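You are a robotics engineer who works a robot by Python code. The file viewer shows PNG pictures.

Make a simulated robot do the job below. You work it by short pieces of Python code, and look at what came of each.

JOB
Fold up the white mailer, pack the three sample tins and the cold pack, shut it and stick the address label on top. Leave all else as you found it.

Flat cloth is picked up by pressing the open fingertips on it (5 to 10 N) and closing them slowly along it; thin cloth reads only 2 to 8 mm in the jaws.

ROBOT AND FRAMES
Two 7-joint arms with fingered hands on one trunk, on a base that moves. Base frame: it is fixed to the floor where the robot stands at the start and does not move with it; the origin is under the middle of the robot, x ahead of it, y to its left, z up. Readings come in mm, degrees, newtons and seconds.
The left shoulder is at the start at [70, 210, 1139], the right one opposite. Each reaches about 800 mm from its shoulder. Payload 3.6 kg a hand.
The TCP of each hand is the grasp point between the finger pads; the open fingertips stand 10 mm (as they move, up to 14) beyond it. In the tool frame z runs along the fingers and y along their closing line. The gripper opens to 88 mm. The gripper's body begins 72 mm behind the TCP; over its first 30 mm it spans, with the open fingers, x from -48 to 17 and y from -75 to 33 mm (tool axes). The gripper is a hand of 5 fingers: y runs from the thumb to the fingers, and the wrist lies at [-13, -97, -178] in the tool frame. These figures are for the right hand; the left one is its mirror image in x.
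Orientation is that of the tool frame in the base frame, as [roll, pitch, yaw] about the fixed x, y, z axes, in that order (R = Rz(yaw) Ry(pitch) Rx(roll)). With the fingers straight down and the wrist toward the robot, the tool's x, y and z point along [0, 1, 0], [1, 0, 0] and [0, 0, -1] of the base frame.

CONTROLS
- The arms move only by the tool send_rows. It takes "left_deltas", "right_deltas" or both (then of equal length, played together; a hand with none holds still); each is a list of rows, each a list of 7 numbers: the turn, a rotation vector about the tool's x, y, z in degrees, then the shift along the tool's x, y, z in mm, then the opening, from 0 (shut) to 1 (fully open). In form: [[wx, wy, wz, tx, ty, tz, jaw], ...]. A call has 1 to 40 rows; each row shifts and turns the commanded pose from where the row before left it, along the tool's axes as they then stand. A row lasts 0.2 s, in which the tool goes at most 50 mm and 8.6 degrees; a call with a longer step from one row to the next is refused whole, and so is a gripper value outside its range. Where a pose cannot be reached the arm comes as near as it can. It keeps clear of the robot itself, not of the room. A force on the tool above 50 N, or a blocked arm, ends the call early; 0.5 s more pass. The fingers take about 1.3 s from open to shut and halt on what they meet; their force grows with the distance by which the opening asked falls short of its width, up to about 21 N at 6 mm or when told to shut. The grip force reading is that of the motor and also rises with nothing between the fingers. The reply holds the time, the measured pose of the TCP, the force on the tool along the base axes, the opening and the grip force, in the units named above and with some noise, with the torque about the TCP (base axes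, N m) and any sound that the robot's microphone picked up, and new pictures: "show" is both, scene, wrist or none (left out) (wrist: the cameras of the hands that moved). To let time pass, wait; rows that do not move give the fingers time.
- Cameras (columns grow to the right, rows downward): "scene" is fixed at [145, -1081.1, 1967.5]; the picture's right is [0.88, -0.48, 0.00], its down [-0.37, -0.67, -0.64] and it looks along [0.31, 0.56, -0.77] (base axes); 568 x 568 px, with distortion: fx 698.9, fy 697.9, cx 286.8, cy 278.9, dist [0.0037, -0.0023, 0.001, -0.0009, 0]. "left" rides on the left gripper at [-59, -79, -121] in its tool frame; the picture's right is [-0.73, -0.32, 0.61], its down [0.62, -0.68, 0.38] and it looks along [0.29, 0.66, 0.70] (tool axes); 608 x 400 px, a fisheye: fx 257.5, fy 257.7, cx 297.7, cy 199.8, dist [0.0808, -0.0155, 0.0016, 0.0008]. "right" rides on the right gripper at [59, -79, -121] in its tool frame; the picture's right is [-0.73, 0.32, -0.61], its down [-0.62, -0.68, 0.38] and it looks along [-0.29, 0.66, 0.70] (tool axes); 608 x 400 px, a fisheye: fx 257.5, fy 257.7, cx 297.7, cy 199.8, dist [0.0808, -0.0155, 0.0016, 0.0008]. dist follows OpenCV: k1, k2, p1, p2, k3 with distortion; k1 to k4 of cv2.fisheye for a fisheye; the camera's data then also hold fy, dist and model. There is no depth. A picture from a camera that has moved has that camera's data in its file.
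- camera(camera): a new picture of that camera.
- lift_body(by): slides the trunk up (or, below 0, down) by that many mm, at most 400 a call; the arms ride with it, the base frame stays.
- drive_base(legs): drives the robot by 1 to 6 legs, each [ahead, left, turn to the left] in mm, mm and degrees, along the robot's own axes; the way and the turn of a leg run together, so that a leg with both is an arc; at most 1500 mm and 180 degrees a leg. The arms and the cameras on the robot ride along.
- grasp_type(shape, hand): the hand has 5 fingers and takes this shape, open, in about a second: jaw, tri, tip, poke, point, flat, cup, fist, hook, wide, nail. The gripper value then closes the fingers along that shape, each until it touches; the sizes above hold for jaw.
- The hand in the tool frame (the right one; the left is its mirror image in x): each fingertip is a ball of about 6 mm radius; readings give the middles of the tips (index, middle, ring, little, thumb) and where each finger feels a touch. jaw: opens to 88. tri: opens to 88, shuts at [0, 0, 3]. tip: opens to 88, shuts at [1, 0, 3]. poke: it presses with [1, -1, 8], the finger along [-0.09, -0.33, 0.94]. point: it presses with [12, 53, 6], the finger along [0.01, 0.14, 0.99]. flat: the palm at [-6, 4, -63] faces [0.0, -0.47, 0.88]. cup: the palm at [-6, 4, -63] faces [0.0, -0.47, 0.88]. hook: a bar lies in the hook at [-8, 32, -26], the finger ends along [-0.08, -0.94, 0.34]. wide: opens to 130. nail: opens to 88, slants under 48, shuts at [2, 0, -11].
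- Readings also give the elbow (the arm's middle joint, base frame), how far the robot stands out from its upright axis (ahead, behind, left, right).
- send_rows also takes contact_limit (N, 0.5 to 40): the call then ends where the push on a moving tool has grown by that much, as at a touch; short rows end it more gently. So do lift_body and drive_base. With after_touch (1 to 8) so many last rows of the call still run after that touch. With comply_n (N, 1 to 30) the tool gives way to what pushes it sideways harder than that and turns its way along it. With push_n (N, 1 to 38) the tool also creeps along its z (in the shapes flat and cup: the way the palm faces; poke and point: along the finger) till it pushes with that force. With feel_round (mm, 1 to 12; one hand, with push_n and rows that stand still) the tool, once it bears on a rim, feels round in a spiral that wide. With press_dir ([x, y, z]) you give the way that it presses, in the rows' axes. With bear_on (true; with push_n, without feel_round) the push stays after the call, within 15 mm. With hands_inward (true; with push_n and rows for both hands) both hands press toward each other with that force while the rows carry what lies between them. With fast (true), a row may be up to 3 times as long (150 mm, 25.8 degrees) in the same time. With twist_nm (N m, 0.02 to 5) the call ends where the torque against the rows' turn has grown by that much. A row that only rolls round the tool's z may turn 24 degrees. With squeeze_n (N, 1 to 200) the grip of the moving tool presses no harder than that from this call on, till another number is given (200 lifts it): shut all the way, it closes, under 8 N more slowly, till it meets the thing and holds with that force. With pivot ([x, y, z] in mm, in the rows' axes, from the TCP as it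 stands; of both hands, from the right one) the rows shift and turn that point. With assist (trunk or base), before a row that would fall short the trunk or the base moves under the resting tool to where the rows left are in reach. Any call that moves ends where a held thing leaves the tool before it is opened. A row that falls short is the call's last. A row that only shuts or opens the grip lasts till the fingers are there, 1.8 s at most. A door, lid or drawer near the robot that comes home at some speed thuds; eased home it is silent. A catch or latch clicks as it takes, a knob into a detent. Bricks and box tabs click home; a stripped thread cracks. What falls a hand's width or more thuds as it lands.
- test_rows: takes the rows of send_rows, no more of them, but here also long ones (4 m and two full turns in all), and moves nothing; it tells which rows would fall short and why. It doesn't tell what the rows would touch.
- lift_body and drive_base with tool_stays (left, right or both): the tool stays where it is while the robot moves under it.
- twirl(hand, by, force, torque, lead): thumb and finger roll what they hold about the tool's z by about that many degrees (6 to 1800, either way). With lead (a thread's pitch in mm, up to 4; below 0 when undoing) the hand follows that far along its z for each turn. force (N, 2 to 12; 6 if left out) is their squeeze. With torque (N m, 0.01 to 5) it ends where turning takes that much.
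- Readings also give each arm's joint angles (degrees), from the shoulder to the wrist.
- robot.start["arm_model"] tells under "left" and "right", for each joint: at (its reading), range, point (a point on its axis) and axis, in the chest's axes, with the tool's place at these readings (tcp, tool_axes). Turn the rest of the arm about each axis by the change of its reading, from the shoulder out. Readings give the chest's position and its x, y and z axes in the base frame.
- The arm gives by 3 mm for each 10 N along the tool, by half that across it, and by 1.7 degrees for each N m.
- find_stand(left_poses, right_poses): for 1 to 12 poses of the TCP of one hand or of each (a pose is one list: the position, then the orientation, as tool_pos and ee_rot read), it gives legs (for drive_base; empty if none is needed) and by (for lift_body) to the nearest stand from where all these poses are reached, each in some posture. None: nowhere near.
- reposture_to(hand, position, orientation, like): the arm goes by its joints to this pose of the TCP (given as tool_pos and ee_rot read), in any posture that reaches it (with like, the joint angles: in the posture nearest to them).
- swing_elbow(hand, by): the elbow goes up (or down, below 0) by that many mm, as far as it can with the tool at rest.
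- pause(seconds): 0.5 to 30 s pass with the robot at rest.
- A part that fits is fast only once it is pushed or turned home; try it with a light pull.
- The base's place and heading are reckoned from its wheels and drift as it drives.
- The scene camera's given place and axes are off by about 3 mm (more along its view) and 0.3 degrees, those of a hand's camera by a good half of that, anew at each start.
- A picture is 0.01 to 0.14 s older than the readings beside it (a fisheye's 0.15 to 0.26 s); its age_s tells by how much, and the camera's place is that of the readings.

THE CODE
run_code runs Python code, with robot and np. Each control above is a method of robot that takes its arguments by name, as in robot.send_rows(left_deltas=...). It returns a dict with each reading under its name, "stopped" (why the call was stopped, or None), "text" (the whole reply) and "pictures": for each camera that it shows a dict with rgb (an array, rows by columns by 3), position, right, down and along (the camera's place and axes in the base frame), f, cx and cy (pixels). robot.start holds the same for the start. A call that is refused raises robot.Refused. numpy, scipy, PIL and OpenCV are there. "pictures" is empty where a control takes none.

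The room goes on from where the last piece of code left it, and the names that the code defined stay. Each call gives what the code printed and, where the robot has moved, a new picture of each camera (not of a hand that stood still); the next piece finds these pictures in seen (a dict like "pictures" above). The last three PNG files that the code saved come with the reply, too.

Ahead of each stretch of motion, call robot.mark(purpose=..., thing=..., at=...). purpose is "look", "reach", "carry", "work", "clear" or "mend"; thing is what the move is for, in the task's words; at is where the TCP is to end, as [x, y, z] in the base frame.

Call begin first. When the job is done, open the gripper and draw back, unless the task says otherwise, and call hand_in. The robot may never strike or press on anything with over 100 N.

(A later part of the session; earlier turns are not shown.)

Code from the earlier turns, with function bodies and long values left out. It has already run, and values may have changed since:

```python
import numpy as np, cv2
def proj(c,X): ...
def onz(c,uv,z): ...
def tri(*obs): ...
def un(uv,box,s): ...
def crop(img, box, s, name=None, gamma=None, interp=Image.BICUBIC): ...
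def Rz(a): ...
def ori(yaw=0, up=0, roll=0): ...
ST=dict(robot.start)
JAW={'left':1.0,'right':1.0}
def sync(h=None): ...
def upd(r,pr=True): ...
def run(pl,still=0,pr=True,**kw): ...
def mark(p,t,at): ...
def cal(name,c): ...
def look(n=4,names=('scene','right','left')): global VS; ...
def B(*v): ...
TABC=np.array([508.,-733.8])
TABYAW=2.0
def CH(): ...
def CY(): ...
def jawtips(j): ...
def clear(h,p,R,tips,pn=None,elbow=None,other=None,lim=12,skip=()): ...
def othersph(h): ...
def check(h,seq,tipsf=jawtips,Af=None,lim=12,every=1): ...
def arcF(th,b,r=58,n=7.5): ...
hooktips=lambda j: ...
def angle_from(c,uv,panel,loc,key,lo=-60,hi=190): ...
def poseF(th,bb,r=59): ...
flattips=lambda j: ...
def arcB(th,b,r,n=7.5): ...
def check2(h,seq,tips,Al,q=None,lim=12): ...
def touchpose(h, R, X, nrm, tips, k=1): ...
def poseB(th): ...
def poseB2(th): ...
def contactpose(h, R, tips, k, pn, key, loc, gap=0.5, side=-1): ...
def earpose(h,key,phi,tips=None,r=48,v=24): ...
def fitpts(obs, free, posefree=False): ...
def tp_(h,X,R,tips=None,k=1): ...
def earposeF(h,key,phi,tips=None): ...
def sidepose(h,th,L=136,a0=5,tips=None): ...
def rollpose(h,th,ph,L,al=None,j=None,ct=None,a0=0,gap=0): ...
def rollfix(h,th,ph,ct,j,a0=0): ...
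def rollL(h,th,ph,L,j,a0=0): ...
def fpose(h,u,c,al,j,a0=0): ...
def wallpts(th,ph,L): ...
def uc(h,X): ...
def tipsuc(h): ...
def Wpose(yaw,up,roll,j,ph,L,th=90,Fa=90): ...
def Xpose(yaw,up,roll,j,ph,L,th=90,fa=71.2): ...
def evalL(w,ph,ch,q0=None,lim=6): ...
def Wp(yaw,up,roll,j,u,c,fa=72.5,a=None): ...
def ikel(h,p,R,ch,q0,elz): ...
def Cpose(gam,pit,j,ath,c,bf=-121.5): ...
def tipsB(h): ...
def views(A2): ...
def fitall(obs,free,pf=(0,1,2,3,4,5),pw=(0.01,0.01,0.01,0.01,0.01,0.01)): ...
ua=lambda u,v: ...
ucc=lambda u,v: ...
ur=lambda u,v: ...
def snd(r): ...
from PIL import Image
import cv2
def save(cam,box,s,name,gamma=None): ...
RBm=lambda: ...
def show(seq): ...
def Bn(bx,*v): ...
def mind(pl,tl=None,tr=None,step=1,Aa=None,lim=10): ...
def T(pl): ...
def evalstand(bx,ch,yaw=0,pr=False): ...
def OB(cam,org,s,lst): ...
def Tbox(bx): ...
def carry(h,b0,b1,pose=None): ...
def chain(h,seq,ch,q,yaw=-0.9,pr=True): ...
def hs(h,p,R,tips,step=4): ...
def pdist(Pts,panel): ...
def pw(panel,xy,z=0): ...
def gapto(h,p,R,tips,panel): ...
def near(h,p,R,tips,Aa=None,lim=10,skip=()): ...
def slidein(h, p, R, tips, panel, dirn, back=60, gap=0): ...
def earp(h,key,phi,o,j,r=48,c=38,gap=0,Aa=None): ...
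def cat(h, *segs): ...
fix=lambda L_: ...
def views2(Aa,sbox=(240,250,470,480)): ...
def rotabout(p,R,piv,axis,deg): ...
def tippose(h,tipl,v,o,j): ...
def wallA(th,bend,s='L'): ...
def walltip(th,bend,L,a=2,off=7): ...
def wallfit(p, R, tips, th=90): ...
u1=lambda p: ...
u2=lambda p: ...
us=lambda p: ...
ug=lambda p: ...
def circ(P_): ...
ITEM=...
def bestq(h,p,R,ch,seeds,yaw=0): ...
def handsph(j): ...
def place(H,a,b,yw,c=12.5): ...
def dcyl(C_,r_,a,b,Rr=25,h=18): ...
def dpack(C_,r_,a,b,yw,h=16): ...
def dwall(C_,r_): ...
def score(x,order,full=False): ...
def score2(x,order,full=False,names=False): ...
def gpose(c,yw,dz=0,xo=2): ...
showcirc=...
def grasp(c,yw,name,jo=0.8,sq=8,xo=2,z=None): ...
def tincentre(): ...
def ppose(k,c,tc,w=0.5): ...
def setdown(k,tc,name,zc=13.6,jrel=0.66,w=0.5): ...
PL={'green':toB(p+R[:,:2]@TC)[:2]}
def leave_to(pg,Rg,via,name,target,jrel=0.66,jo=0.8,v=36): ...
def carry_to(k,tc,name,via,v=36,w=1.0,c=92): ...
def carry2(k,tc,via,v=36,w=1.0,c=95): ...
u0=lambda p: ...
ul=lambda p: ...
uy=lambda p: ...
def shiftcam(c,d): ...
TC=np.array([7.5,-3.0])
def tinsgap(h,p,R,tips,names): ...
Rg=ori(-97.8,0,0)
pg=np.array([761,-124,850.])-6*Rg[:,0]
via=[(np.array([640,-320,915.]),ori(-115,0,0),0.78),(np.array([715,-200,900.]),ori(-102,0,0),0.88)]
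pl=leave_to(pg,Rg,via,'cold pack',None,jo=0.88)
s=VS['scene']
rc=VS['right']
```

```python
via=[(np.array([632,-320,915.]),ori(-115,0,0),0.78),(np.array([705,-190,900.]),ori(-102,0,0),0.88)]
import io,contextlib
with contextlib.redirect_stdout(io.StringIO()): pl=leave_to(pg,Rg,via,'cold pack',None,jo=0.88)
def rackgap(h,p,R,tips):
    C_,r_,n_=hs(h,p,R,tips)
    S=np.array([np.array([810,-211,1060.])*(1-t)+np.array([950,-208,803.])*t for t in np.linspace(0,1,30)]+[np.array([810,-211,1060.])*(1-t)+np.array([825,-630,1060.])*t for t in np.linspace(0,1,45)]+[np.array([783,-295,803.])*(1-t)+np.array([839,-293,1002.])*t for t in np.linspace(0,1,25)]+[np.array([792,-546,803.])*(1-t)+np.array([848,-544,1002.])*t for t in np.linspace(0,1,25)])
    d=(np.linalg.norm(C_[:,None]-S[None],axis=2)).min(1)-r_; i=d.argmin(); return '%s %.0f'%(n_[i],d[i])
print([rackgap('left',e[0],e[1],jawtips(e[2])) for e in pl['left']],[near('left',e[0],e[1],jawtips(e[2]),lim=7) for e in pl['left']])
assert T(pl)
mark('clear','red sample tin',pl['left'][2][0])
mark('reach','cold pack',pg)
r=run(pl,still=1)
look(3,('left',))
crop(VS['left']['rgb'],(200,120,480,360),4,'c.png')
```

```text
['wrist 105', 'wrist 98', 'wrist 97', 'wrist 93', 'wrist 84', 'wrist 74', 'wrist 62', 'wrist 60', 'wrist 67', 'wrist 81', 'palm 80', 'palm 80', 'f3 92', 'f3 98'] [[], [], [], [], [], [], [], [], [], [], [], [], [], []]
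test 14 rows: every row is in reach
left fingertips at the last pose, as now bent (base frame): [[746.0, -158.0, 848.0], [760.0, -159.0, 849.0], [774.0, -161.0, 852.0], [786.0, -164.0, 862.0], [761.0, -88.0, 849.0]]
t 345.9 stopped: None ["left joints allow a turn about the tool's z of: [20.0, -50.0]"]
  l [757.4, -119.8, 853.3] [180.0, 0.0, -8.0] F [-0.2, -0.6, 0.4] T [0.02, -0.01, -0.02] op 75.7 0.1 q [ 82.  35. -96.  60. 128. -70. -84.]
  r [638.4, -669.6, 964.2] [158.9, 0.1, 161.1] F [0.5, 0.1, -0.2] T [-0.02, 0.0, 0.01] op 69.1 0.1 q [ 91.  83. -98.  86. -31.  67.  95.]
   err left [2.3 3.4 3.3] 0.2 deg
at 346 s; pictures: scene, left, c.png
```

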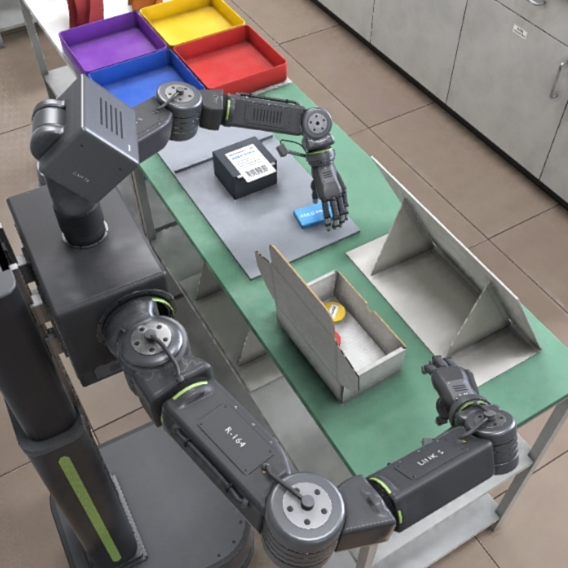

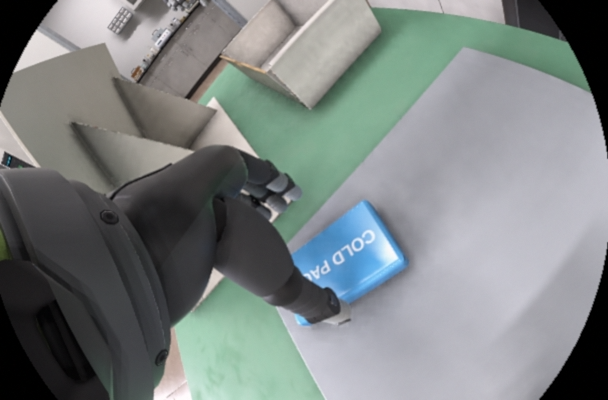

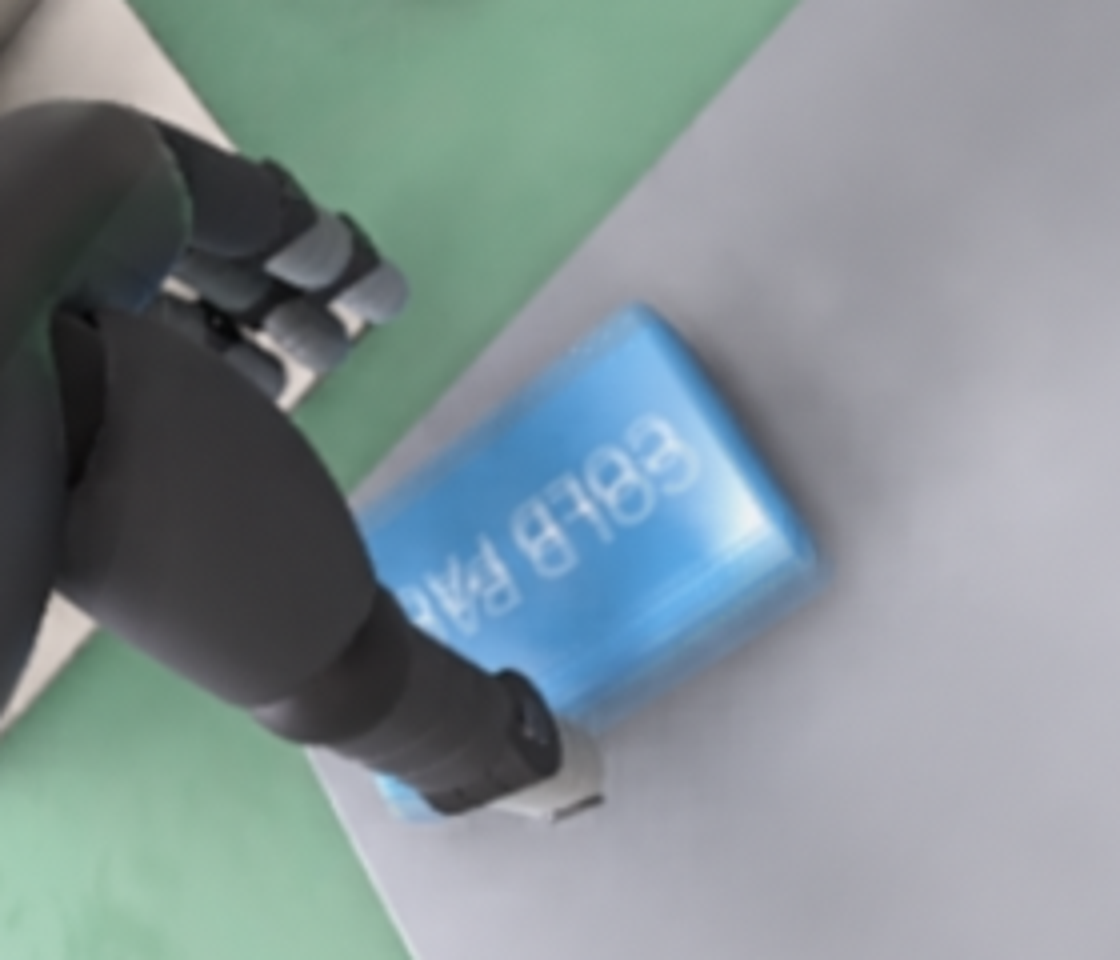

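```python
c1=cal('left',robot.camera(camera='left')['pictures']['left']); 
look(4)
print(np.abs(c1['rgb'].astype(float)-VS['left']['rgb']).mean())
crop(VS['left']['rgb'],(220,150,460,380),5,'c.png')
crop(VS['scene']['rgb'],(200,120,400,300),6,'a.png')
crop(VS['right']['rgb'],(180,30,340,190),6,'b.png')
```

```text
1.7411650219298245
at 346 s; pictures: c.png, a.png, b.png
```

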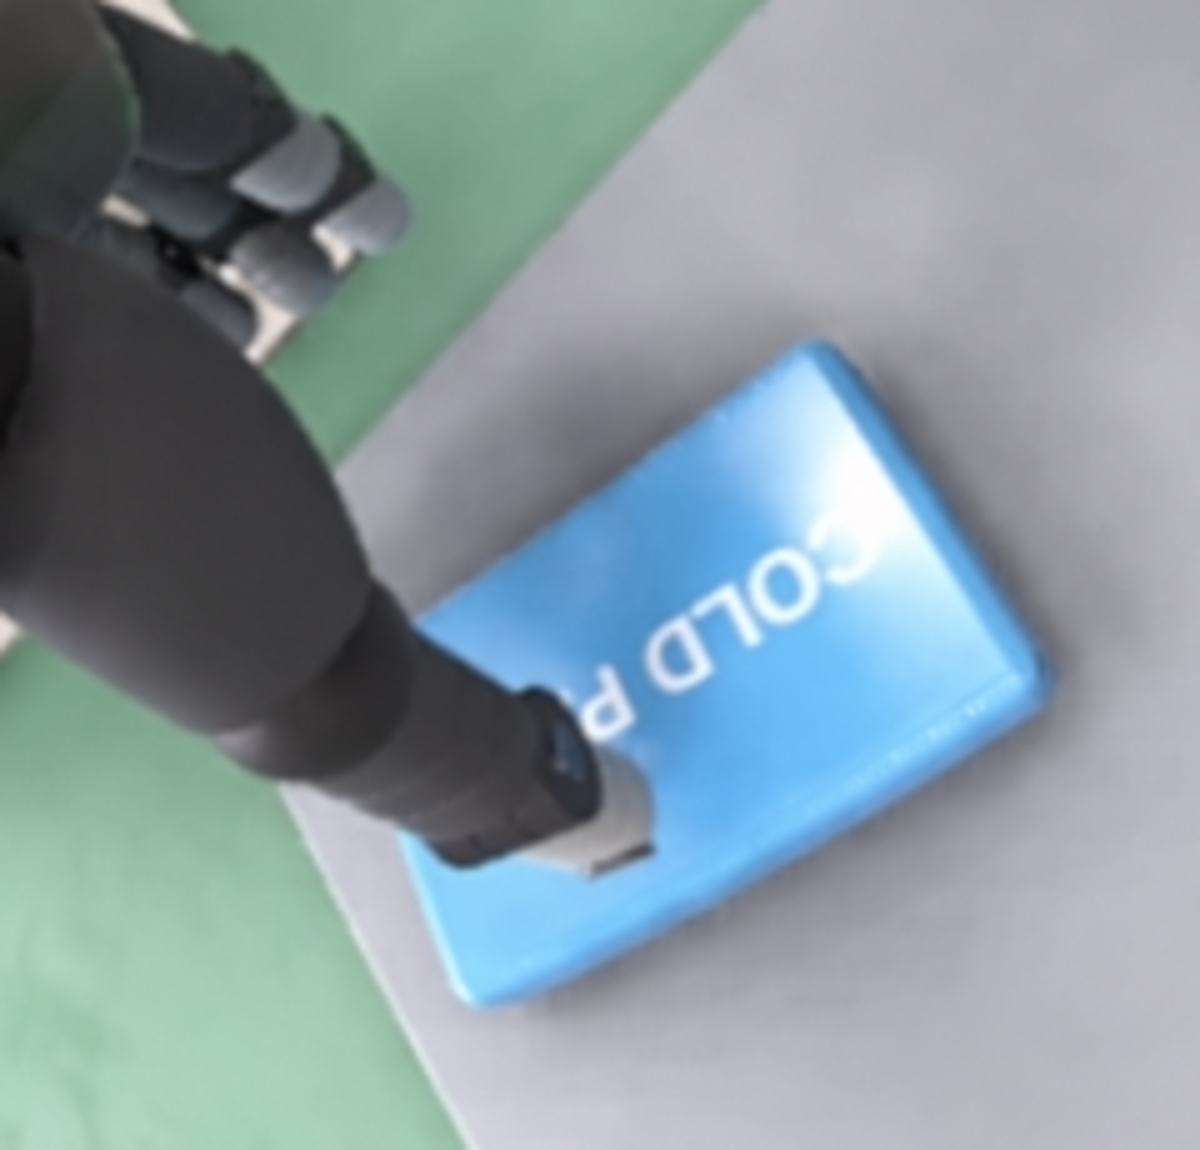

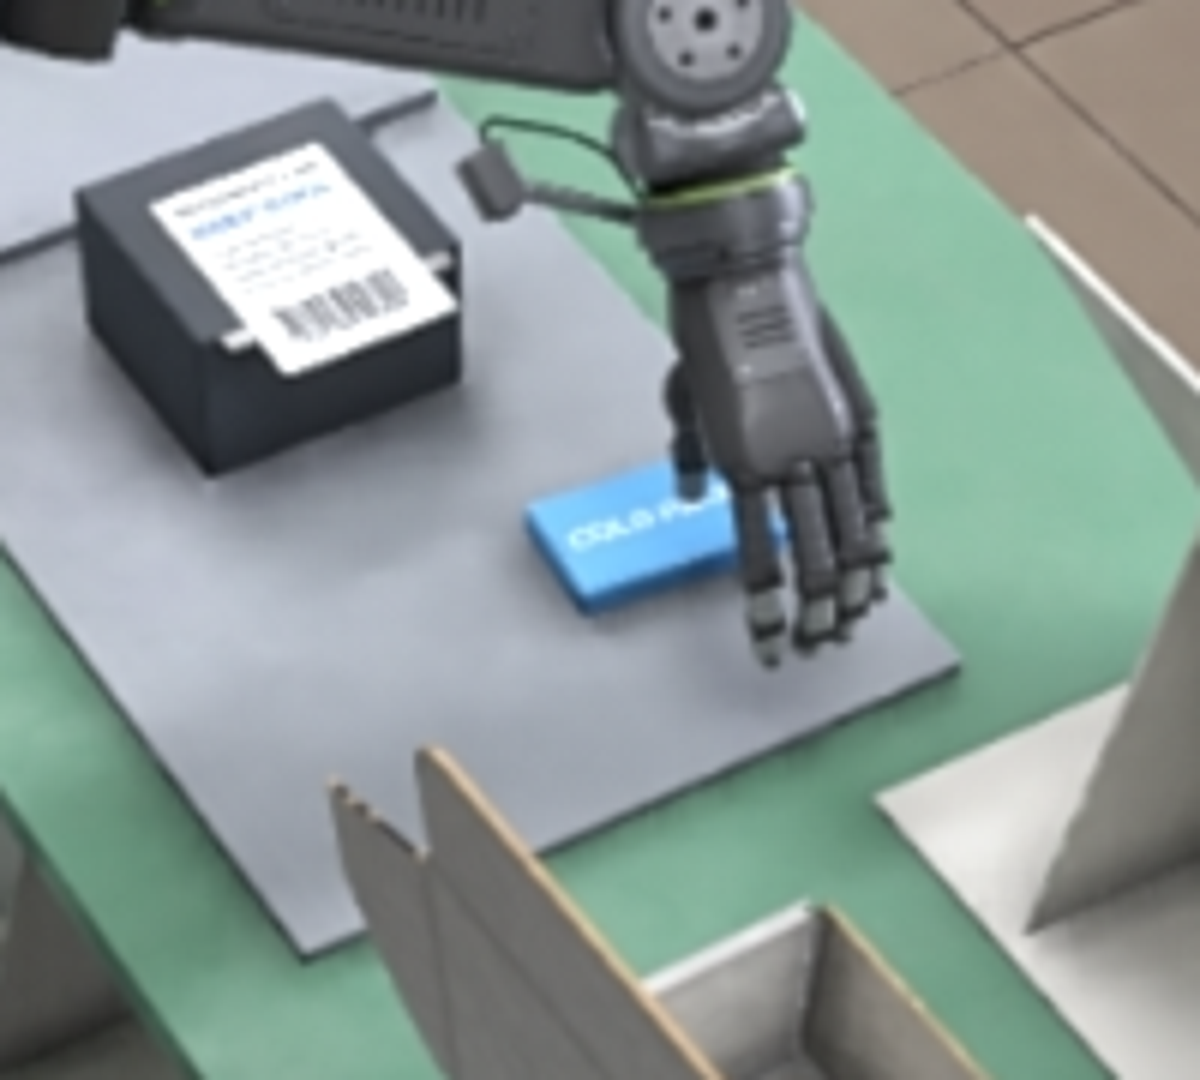

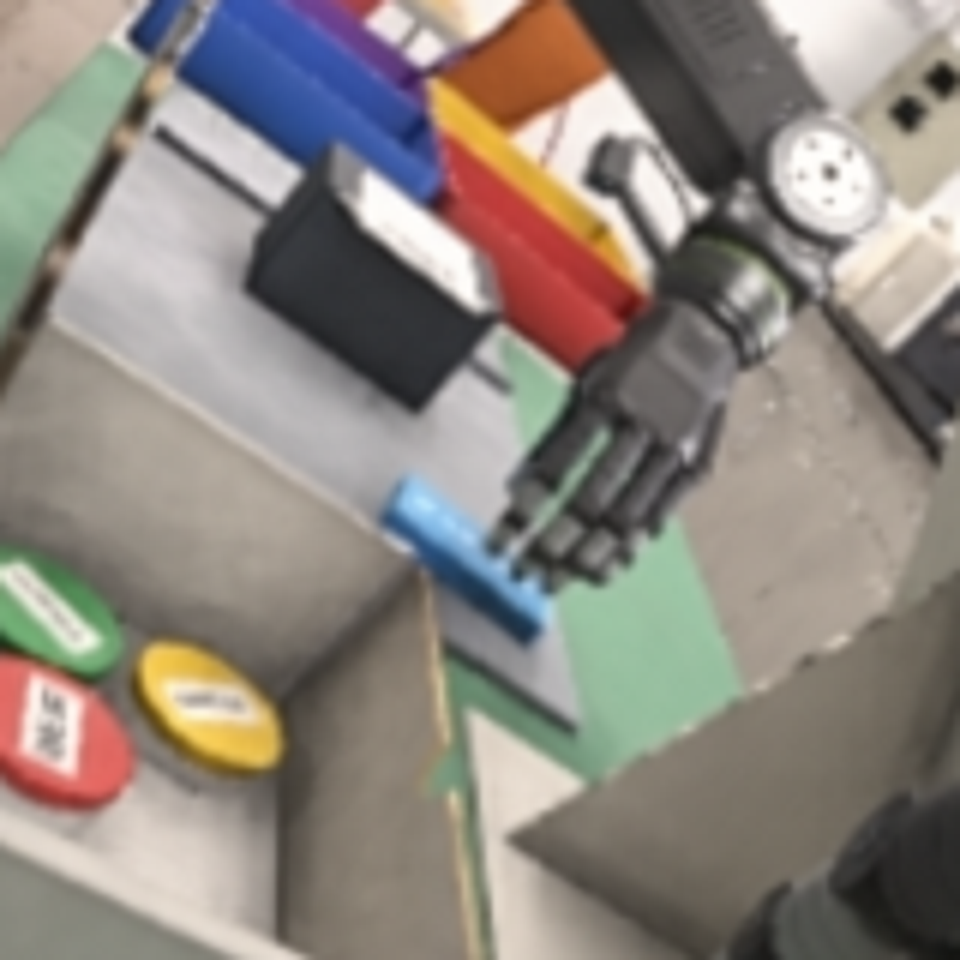

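```python
c=VS['left']; s=VS['scene']
L=lambda u: un(u,(220,150),5); S_=lambda u: un(u,(200,120),6)
print(tri((c,L((810,345))),(s,S_((583,598)))), tri((c,L((1030,672))),(s,S_((527,507)))))
for z in (822,824,826):
    print(z,[np.round(onz(c,L(u),z)[:2],1).tolist() for u in [(810,343),(600,490),(412,620),(400,840),(470,1000),(1028,672)]])
print([np.round(onz(c,L(u),810)[:2],1).tolist() for u in [(850,362),(1055,690),(800,852),(530,995)]])
```

```text
(array([ 708.4, -103.5,  840.8]), [5.2, 5.2]) (array([712.4, -57. , 847.2]), [7.3, 7.3])
822 [[713.5, -116.1], [748.4, -122.5], [783.4, -128.2], [802.5, -102.3], [804.5, -77.3], [721.1, -65.2]]
824 [[713.4, -115.0], [747.9, -121.3], [782.4, -127.0], [801.3, -101.4], [803.3, -76.7], [721.0, -64.8]]
826 [[713.4, -113.9], [747.5, -120.2], [781.5, -125.8], [800.1, -100.5], [802.0, -76.2], [720.8, -64.4]]
[[711.5, -115.9], [720.9, -63.8], [758.7, -69.2], [802.8, -76.2]]
at 346 s; pictures: none, as the robot has not moved
```

```python
print([np.round(onz(s,S_(u),824),1).tolist() for u in [(583,598),(527,507),(670,465)]])
def packpoly(cx,cy,yw,z,L_=86,W_=54):
    return np.array([np.array([cx,cy,z])+Rz(yw)@np.array([a_*L_/2,b_*W_/2,0]) for a_,b_ in [(-1,-1),(1,-1),(1,1),(-1,1),(-1,-1)]])
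def drawpoly(cam,polys,box,sc,name):
    im=np.array(crop(cam['rgb'],box,sc))
    for Xs in polys:
        for p_,q_ in zip(Xs[:-1],Xs[1:]):
            u=(proj(cam,np.linspace(p_,q_,10))-np.array(box[:2])+0.5)*sc-0.5
            cv2.polylines(im,[np.round(u*8).astype(np.int32)],False,(255,0,0),1,cv2.LINE_AA,3)
    Image.fromarray(im).save(name)
look(4)
PP=[packpoly(758,-95.5,-9,z) for z in (808,824)]
drawpoly(VS['left'],PP,(220,150,460,380),5,'c.png'); drawpoly(VS['scene'],PP,(250,170,370,260),8,'a.png'); drawpoly(VS['right'],PP,(220,80,300,160),10,'b.png')
```

```text
[[711.4, -88.2, 824.0], [716.7, -34.1, 824.0], [777.4, -40.4, 824.0]]
at 346 s; pictures: c.png, a.png, b.png
```

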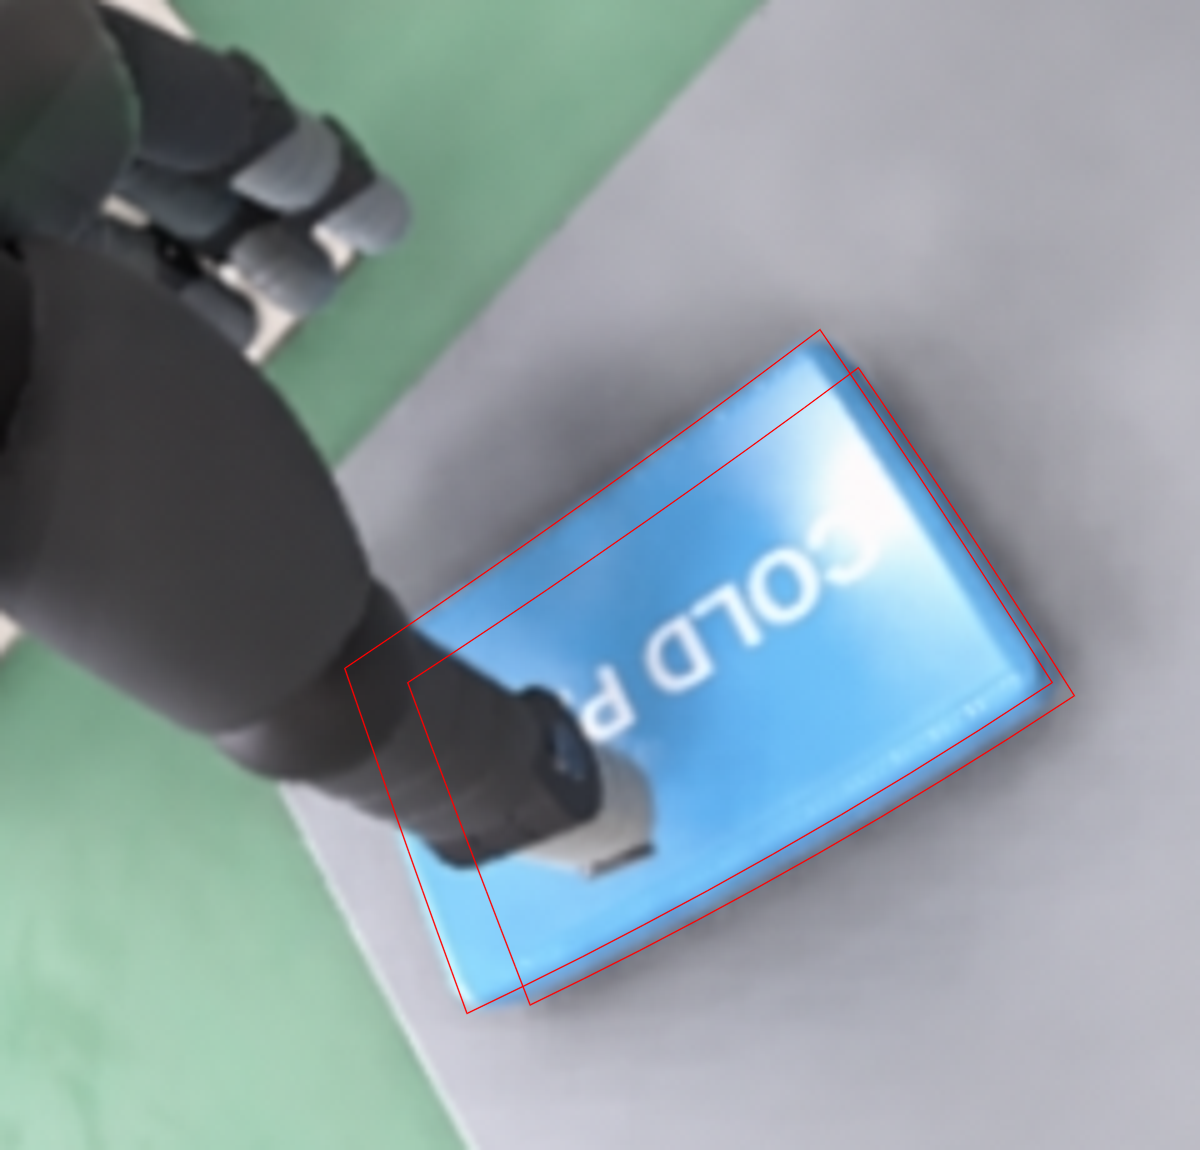

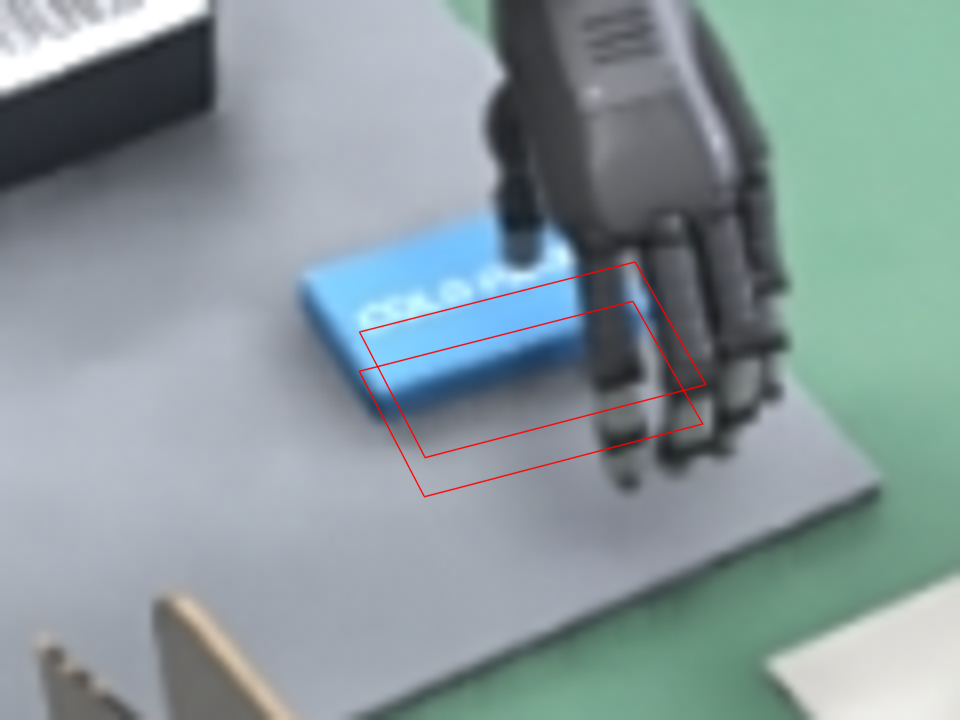

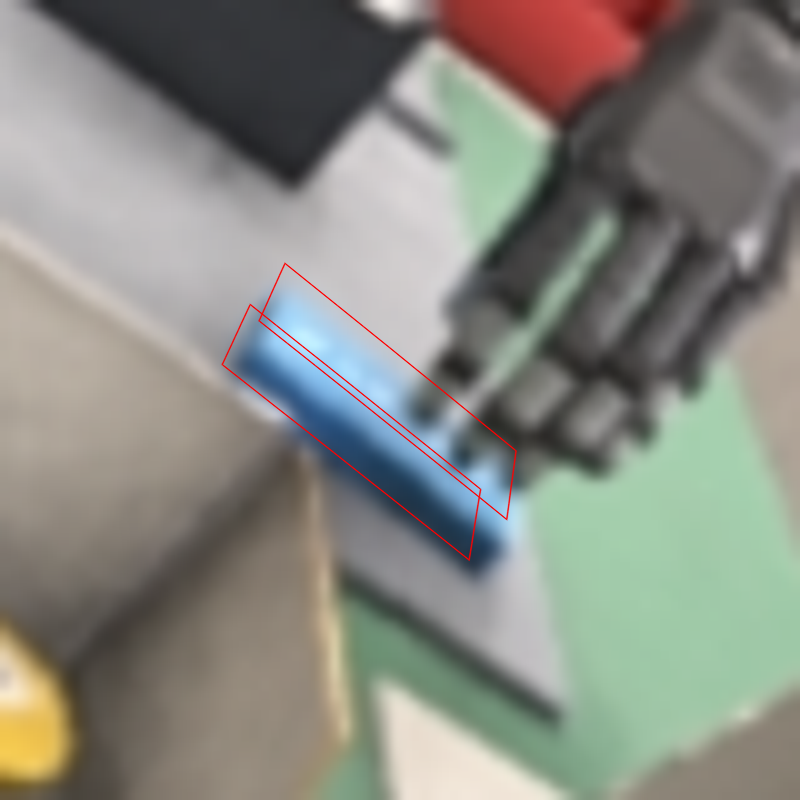

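```python
r=upd(robot.pause(seconds=1.0)); snd(r)
look(4)
PP=[packpoly(757,-65,-7,z) for z in (808,824)]
drawpoly(VS['left'],PP,(240,180,480,400),5,'c.png'); drawpoly(VS['scene'],PP,(250,170,370,260),8,'a.png'); drawpoly(VS['right'],PP,(220,80,300,160),10,'b.png')
```

```text
t 347.1 stopped: None ['left_mean force: [-0.12, -0.27, 0.01]', 'right_mean force: [0.23, 0.13, -0.1]']
  l [757.3, -119.8, 853.3] [180.0, 0.0, -8.0] F [-0.6, -0.5, -0.6] T [-0.03, 0.01, 0.02] op 75.7 0.0 q [ 82.  35. -96.  60. 128. -69. -84.]
  r [638.4, -669.5, 964.1] [158.9, 0.0, 161.2] F [-0.6, -0.4, -0.4] T [-0.04, -0.03, 0.03] op 69.1 0.1 q [ 91.  83. -98.  86. -31.  67.  95.]
[]
at 347 s; pictures: scene, c.png, a.png, b.png
```

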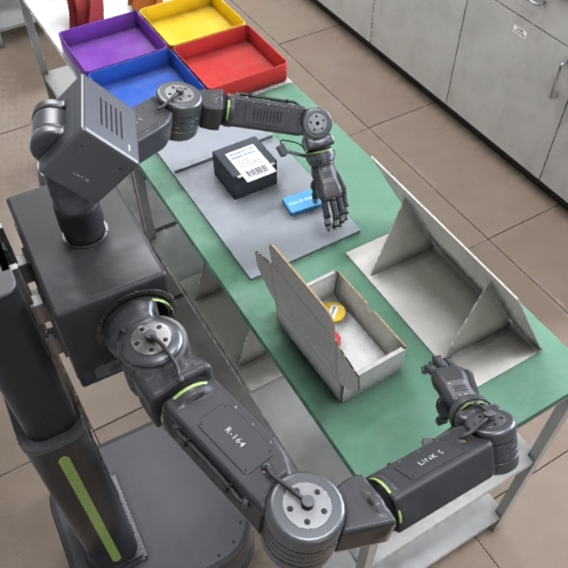

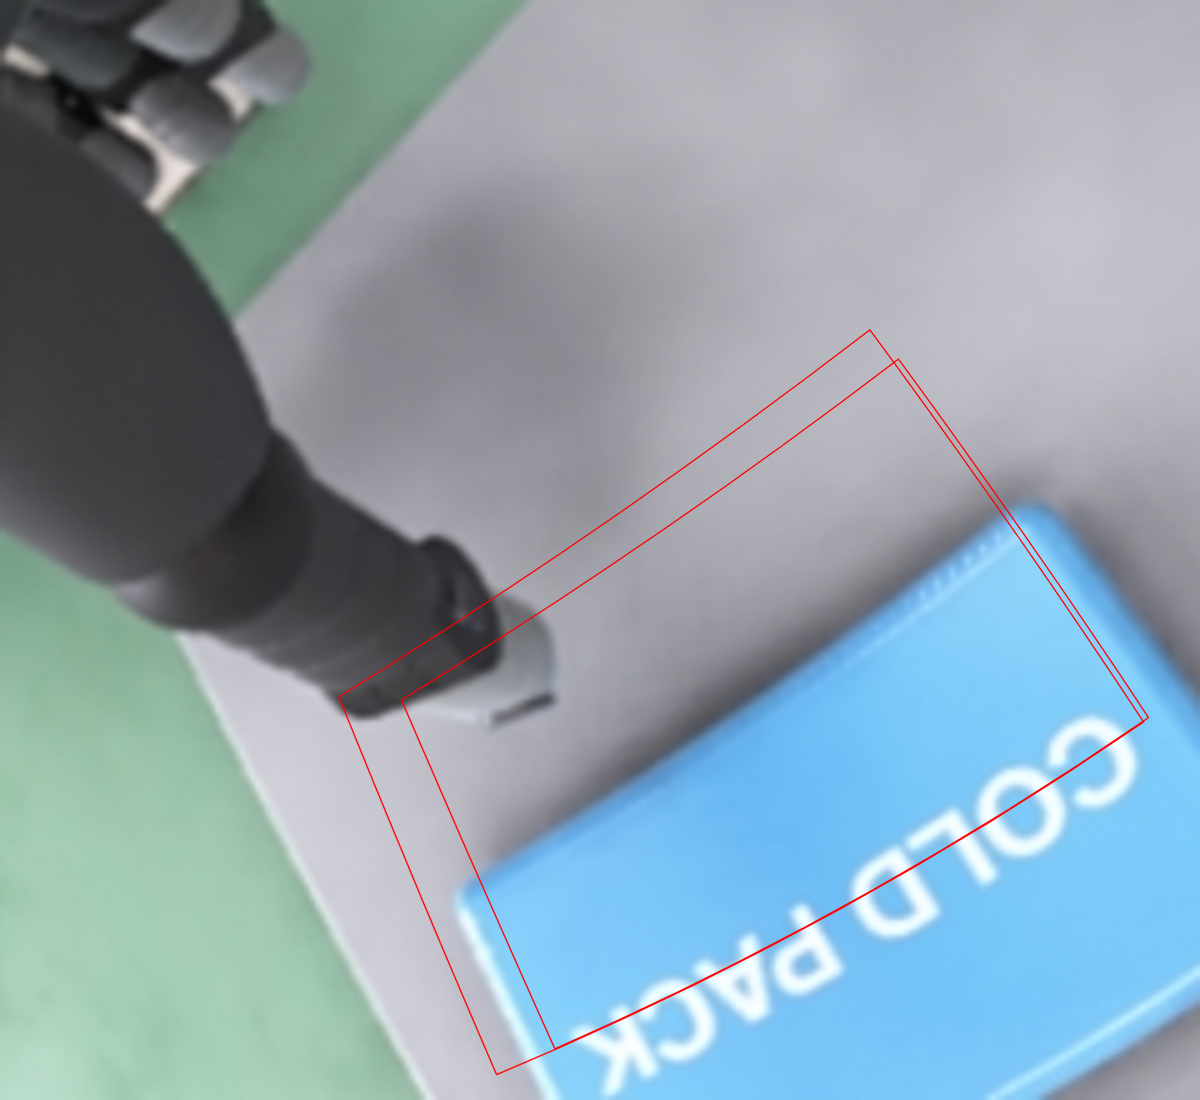

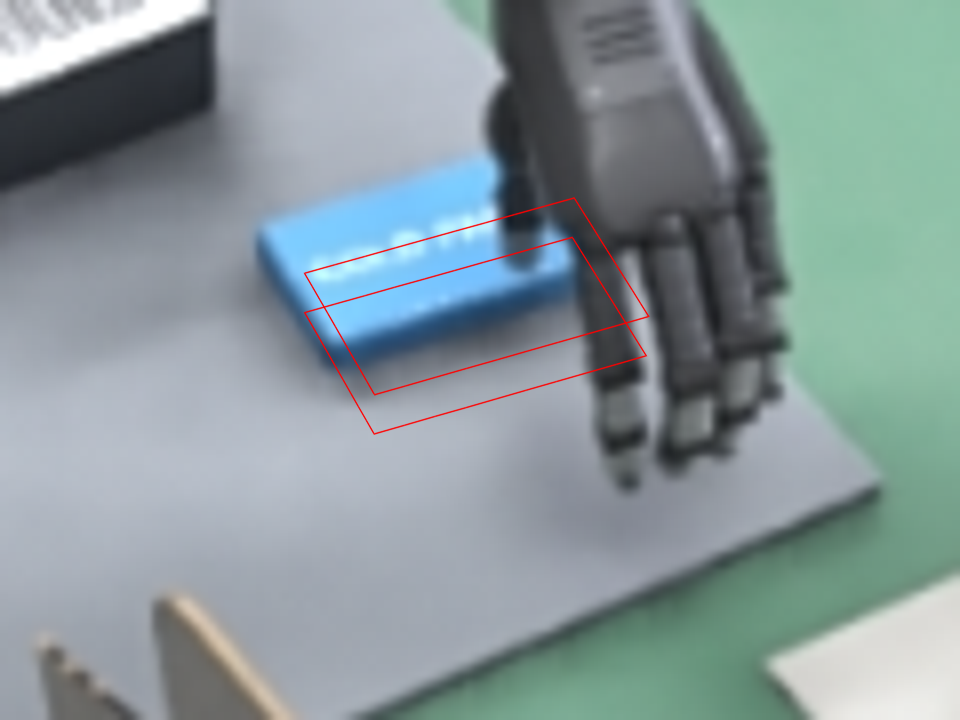

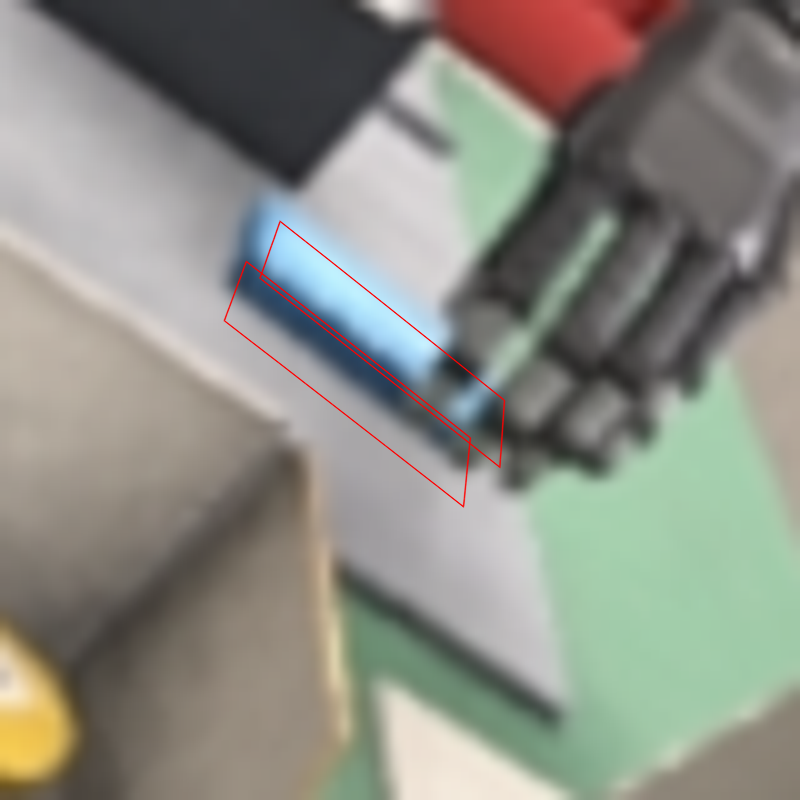

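```python
c=VS['left']; s=VS['scene']
L=lambda u: un(u,(240,180),5); S_=lambda u: un(u,(250,170),8)
for z in (822,824):
    print(z,[np.round(onz(c,L(u),z)[:2],1).tolist() for u in [(1020,508),(750,700),(465,888),(545,1099),(1199,700),(1199,1015),(1060,1099)]])
print([np.round(onz(s,S_(u),824),1).tolist() for u in [(328,345),(258,225),(490,155),(575,275)]])
PP=[packpoly(756,-37,-7.5,z) for z in (808,824)]
drawpoly(VS['left'],PP,(280,220,540,400),4,'c.png'); drawpoly(VS['scene'],PP,(250,170,370,260),8,'a.png'); drawpoly(VS['right'],PP,(220,80,300,160),10,'b.png')
```

```text
822 [[712.4, -59.3], [750.2, -63.1], [794.8, -65.8], [799.9, -37.8], [711.9, -30.7], [732.1, -5.1], [748.7, -6.5]]
824 [[712.4, -59.0], [749.7, -62.7], [793.7, -65.3], [798.8, -37.7], [711.9, -30.7], [731.8, -5.5], [748.2, -6.9]]
[[709.3, -62.6, 824.0], [715.6, -8.7, 824.0], [790.6, -15.5, 824.0], [786.6, -72.0, 824.0]]
at 347 s; pictures: c.png, a.png, b.png
```

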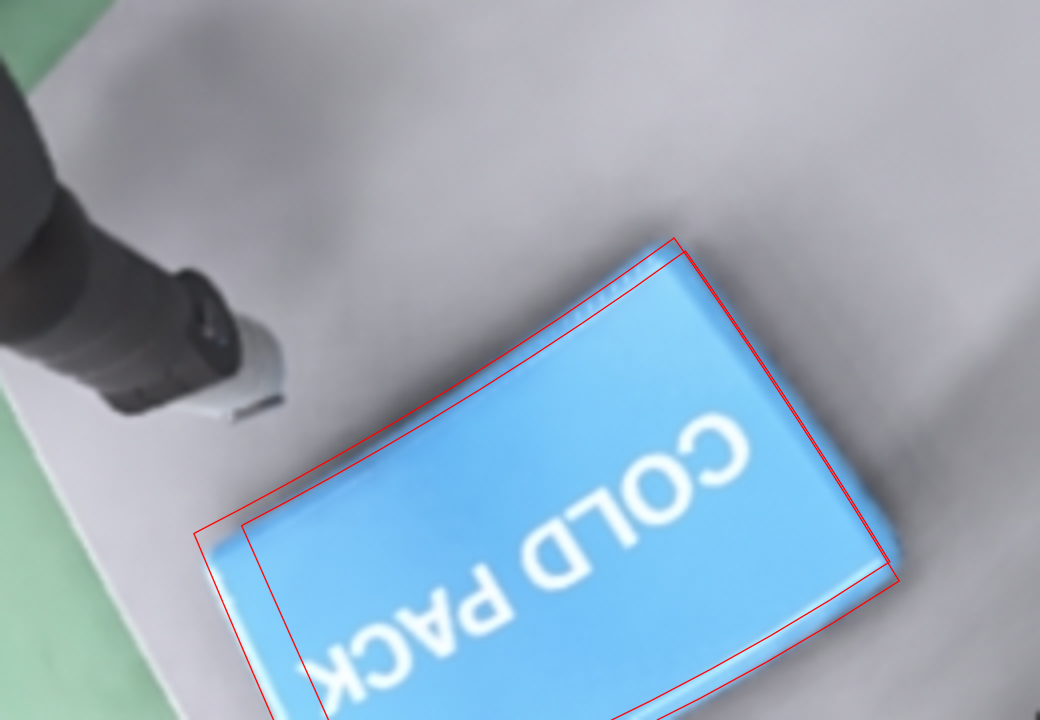

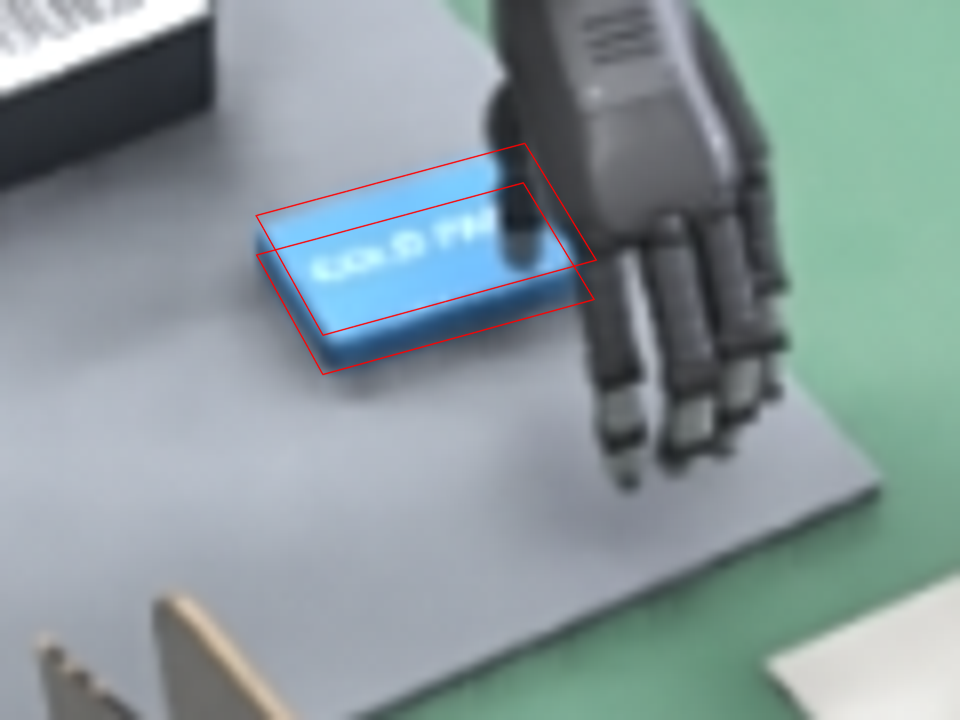

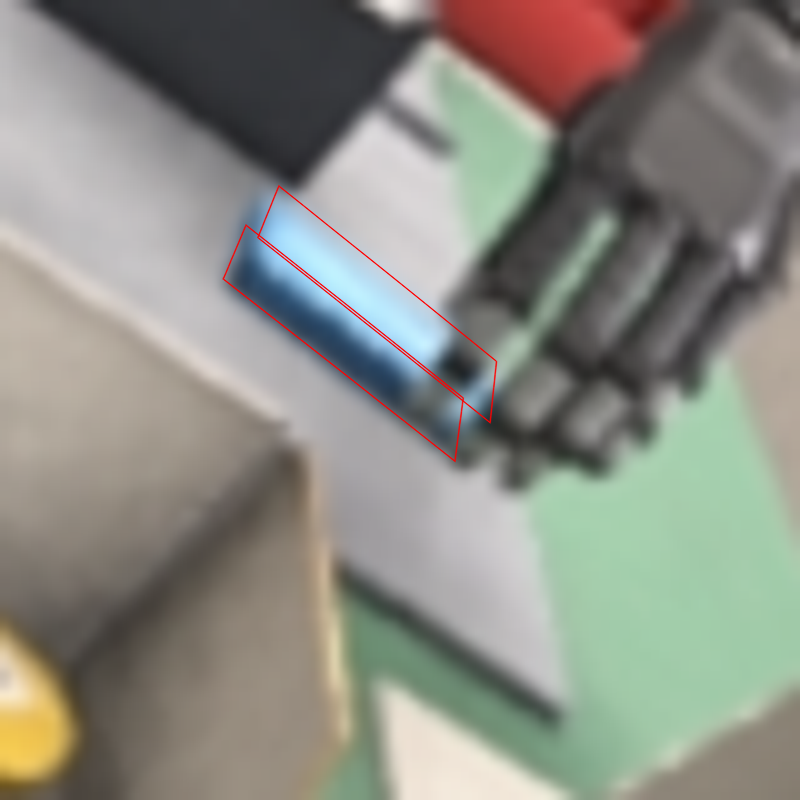

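```python
sync('left'); JAW['left']=0.88
ITEM['pack']=np.array([755.3,-35.5,822]); PYW=-5.2
Rg=ori(PYW-90,0,0); pg=np.array([755.3,-35.5,842.])-4*Rg[:,0]
pl=cat('left',([(pg+np.array([0,-14,7]),Rg,0.88),(pg,Rg,0.88)],28,6))
assert T(pl)
mark('mend','cold pack',pg)
r=run(pl,still=1)
look(3,('left','scene'))
PP=[packpoly(755.3,-35.5,PYW,z) for z in (808,822)]
drawpoly(VS['left'],PP,(220,150,460,380),5,'c.png')
```

```text
test 5 rows: every row is in reach
left fingertips at the last pose, as now bent (base frame): [[741.0, -83.0, 837.0], [755.0, -84.0, 837.0], [769.0, -86.0, 840.0], [782.0, -87.0, 854.0], [754.0, 6.0, 838.0]]
t 349.1 stopped: None ["left joints allow a turn about the tool's z of: [10.0, -50.0]"]
  l [747.1, -40.6, 840.6] [180.0, -0.1, -5.2] F [0.3, -1.3, -0.6] T [0.02, -0.01, 0.0] op 75.7 0.1 q [ 79.  43. -94.  58. 128. -72. -91.]
  r [638.4, -669.3, 964.2] [158.9, 0.0, 161.2] F [0.5, -0.1, 0.1] T [-0.01, -0.03, 0.01] op 69.1 0.1 q [ 90.  83. -98.  86. -31.  67.  94.]
   err left [-4.2 -5.5 -1.4] 0.1 deg
at 349 s; pictures: scene, left, c.png
```

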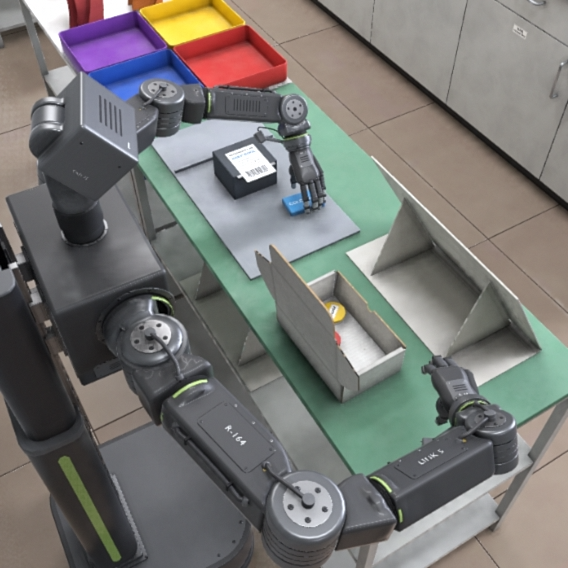

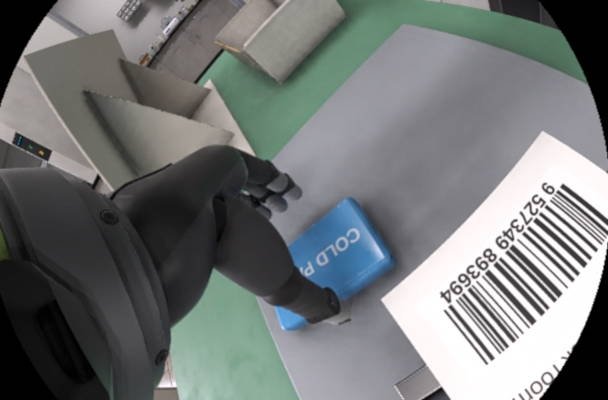

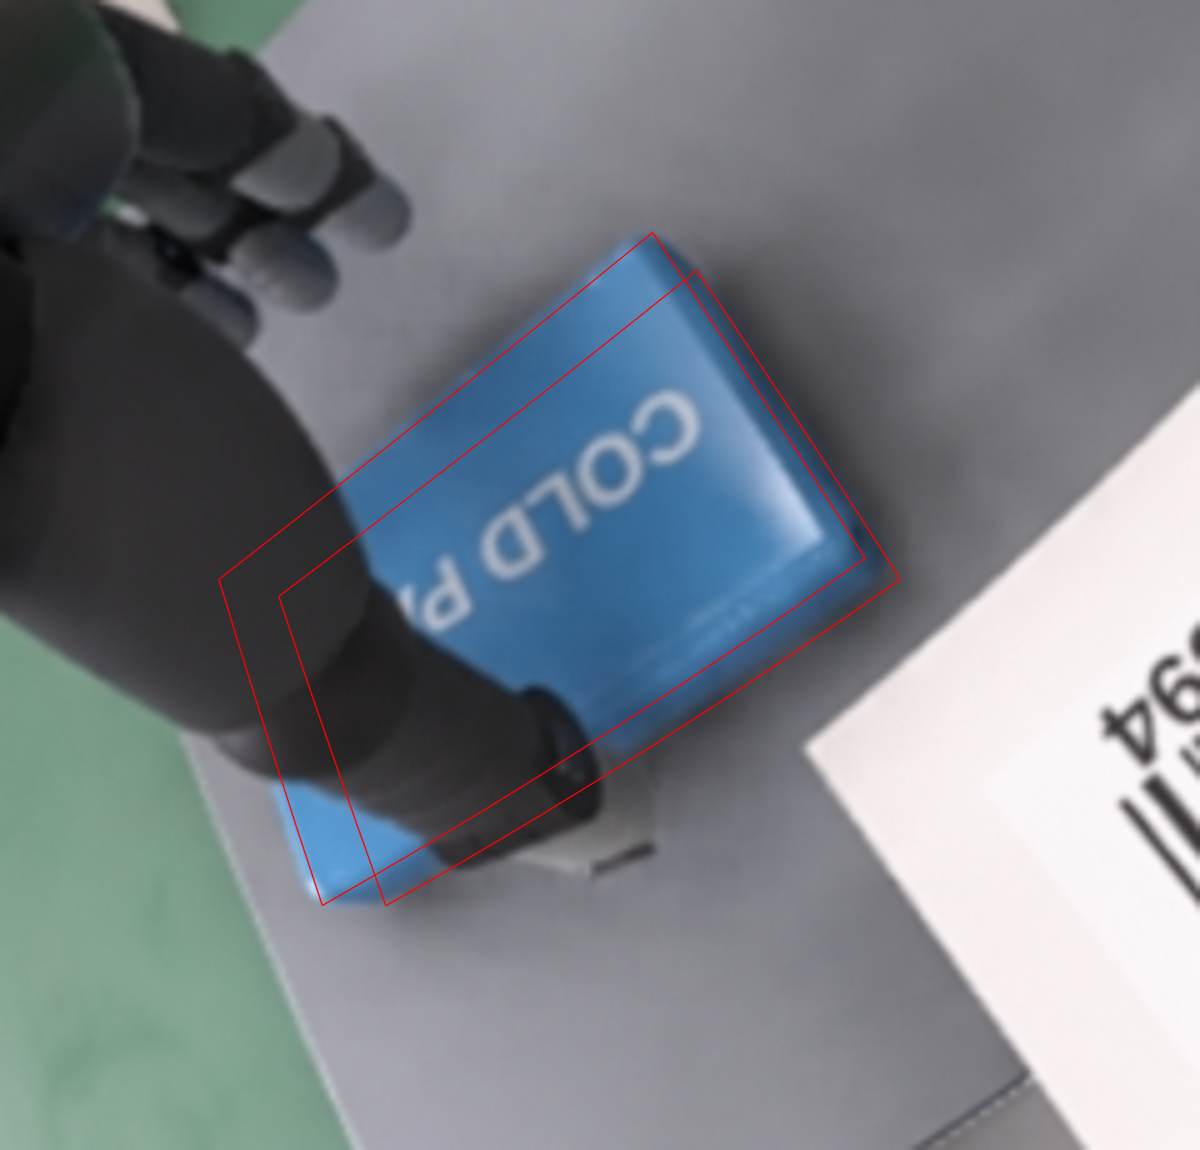

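```python
LL1=VS['left']; SL1=VS['scene']
ITEM['pack']=np.array([756.3,-36.3,822])
r=grasp(ITEM['pack'],PYW-90,'cold pack',jo=0.88,sq=10,xo=4,z=819.8)
print(ST['left_touch'])
look(3,('left',)); LL2=VS['left']
drawpoly(VS['left'],[packpoly(756.3,-36.3,PYW,z) for z in (808,822)],(220,150,460,380),5,'c.png')
```

```text
t 351.7 stopped: None ['left_mean force: [-0.08, 0.21, 0.1]', 'left_touch: [[-5.2, 27.2, 3.8], [9.2, 26.9, 3.3], [22.1, 27.2, 0.0], -, [0.4, -28.9, 2.9]]', 'right_mean force: [-0.1, -0.05, 0.32]', "left joints allow a turn about the tool's z of: [10.0, -50.0]"]
  l [752.9, -34.3, 819.6] [180.0, -0.1, -5.2] F [-0.3, 0.8, 0.9] T [0.03, 0.02, 0.02] op 50.8 10.1 q [ 76.  40. -93.  52. 128. -73. -95.]
  r [638.4, -669.3, 964.1] [158.9, 0.0, 161.2] F [0.3, 0.0, -0.4] T [-0.01, 0.01, 0.01] op 69.1 0.0 q [ 90.  83. -98.  86. -31.  67.  94.]
   err left [ 0.6  1.6 -0.2] 0.1 deg
[[-4.4, 30.5, 3.1], [8.3, 30.2, 3.7], [22.9, 30.9, 0.0], [36.8, 28.1, -11.4], [-1.0, -32.8, 3.0]]
[[-5.2, 27.2, 3.8], [9.2, 26.9, 3.3], [22.1, 27.2, 0.0], None, [0.4, -28.9, 2.9]]
at 352 s; pictures: scene, left, c.png
```

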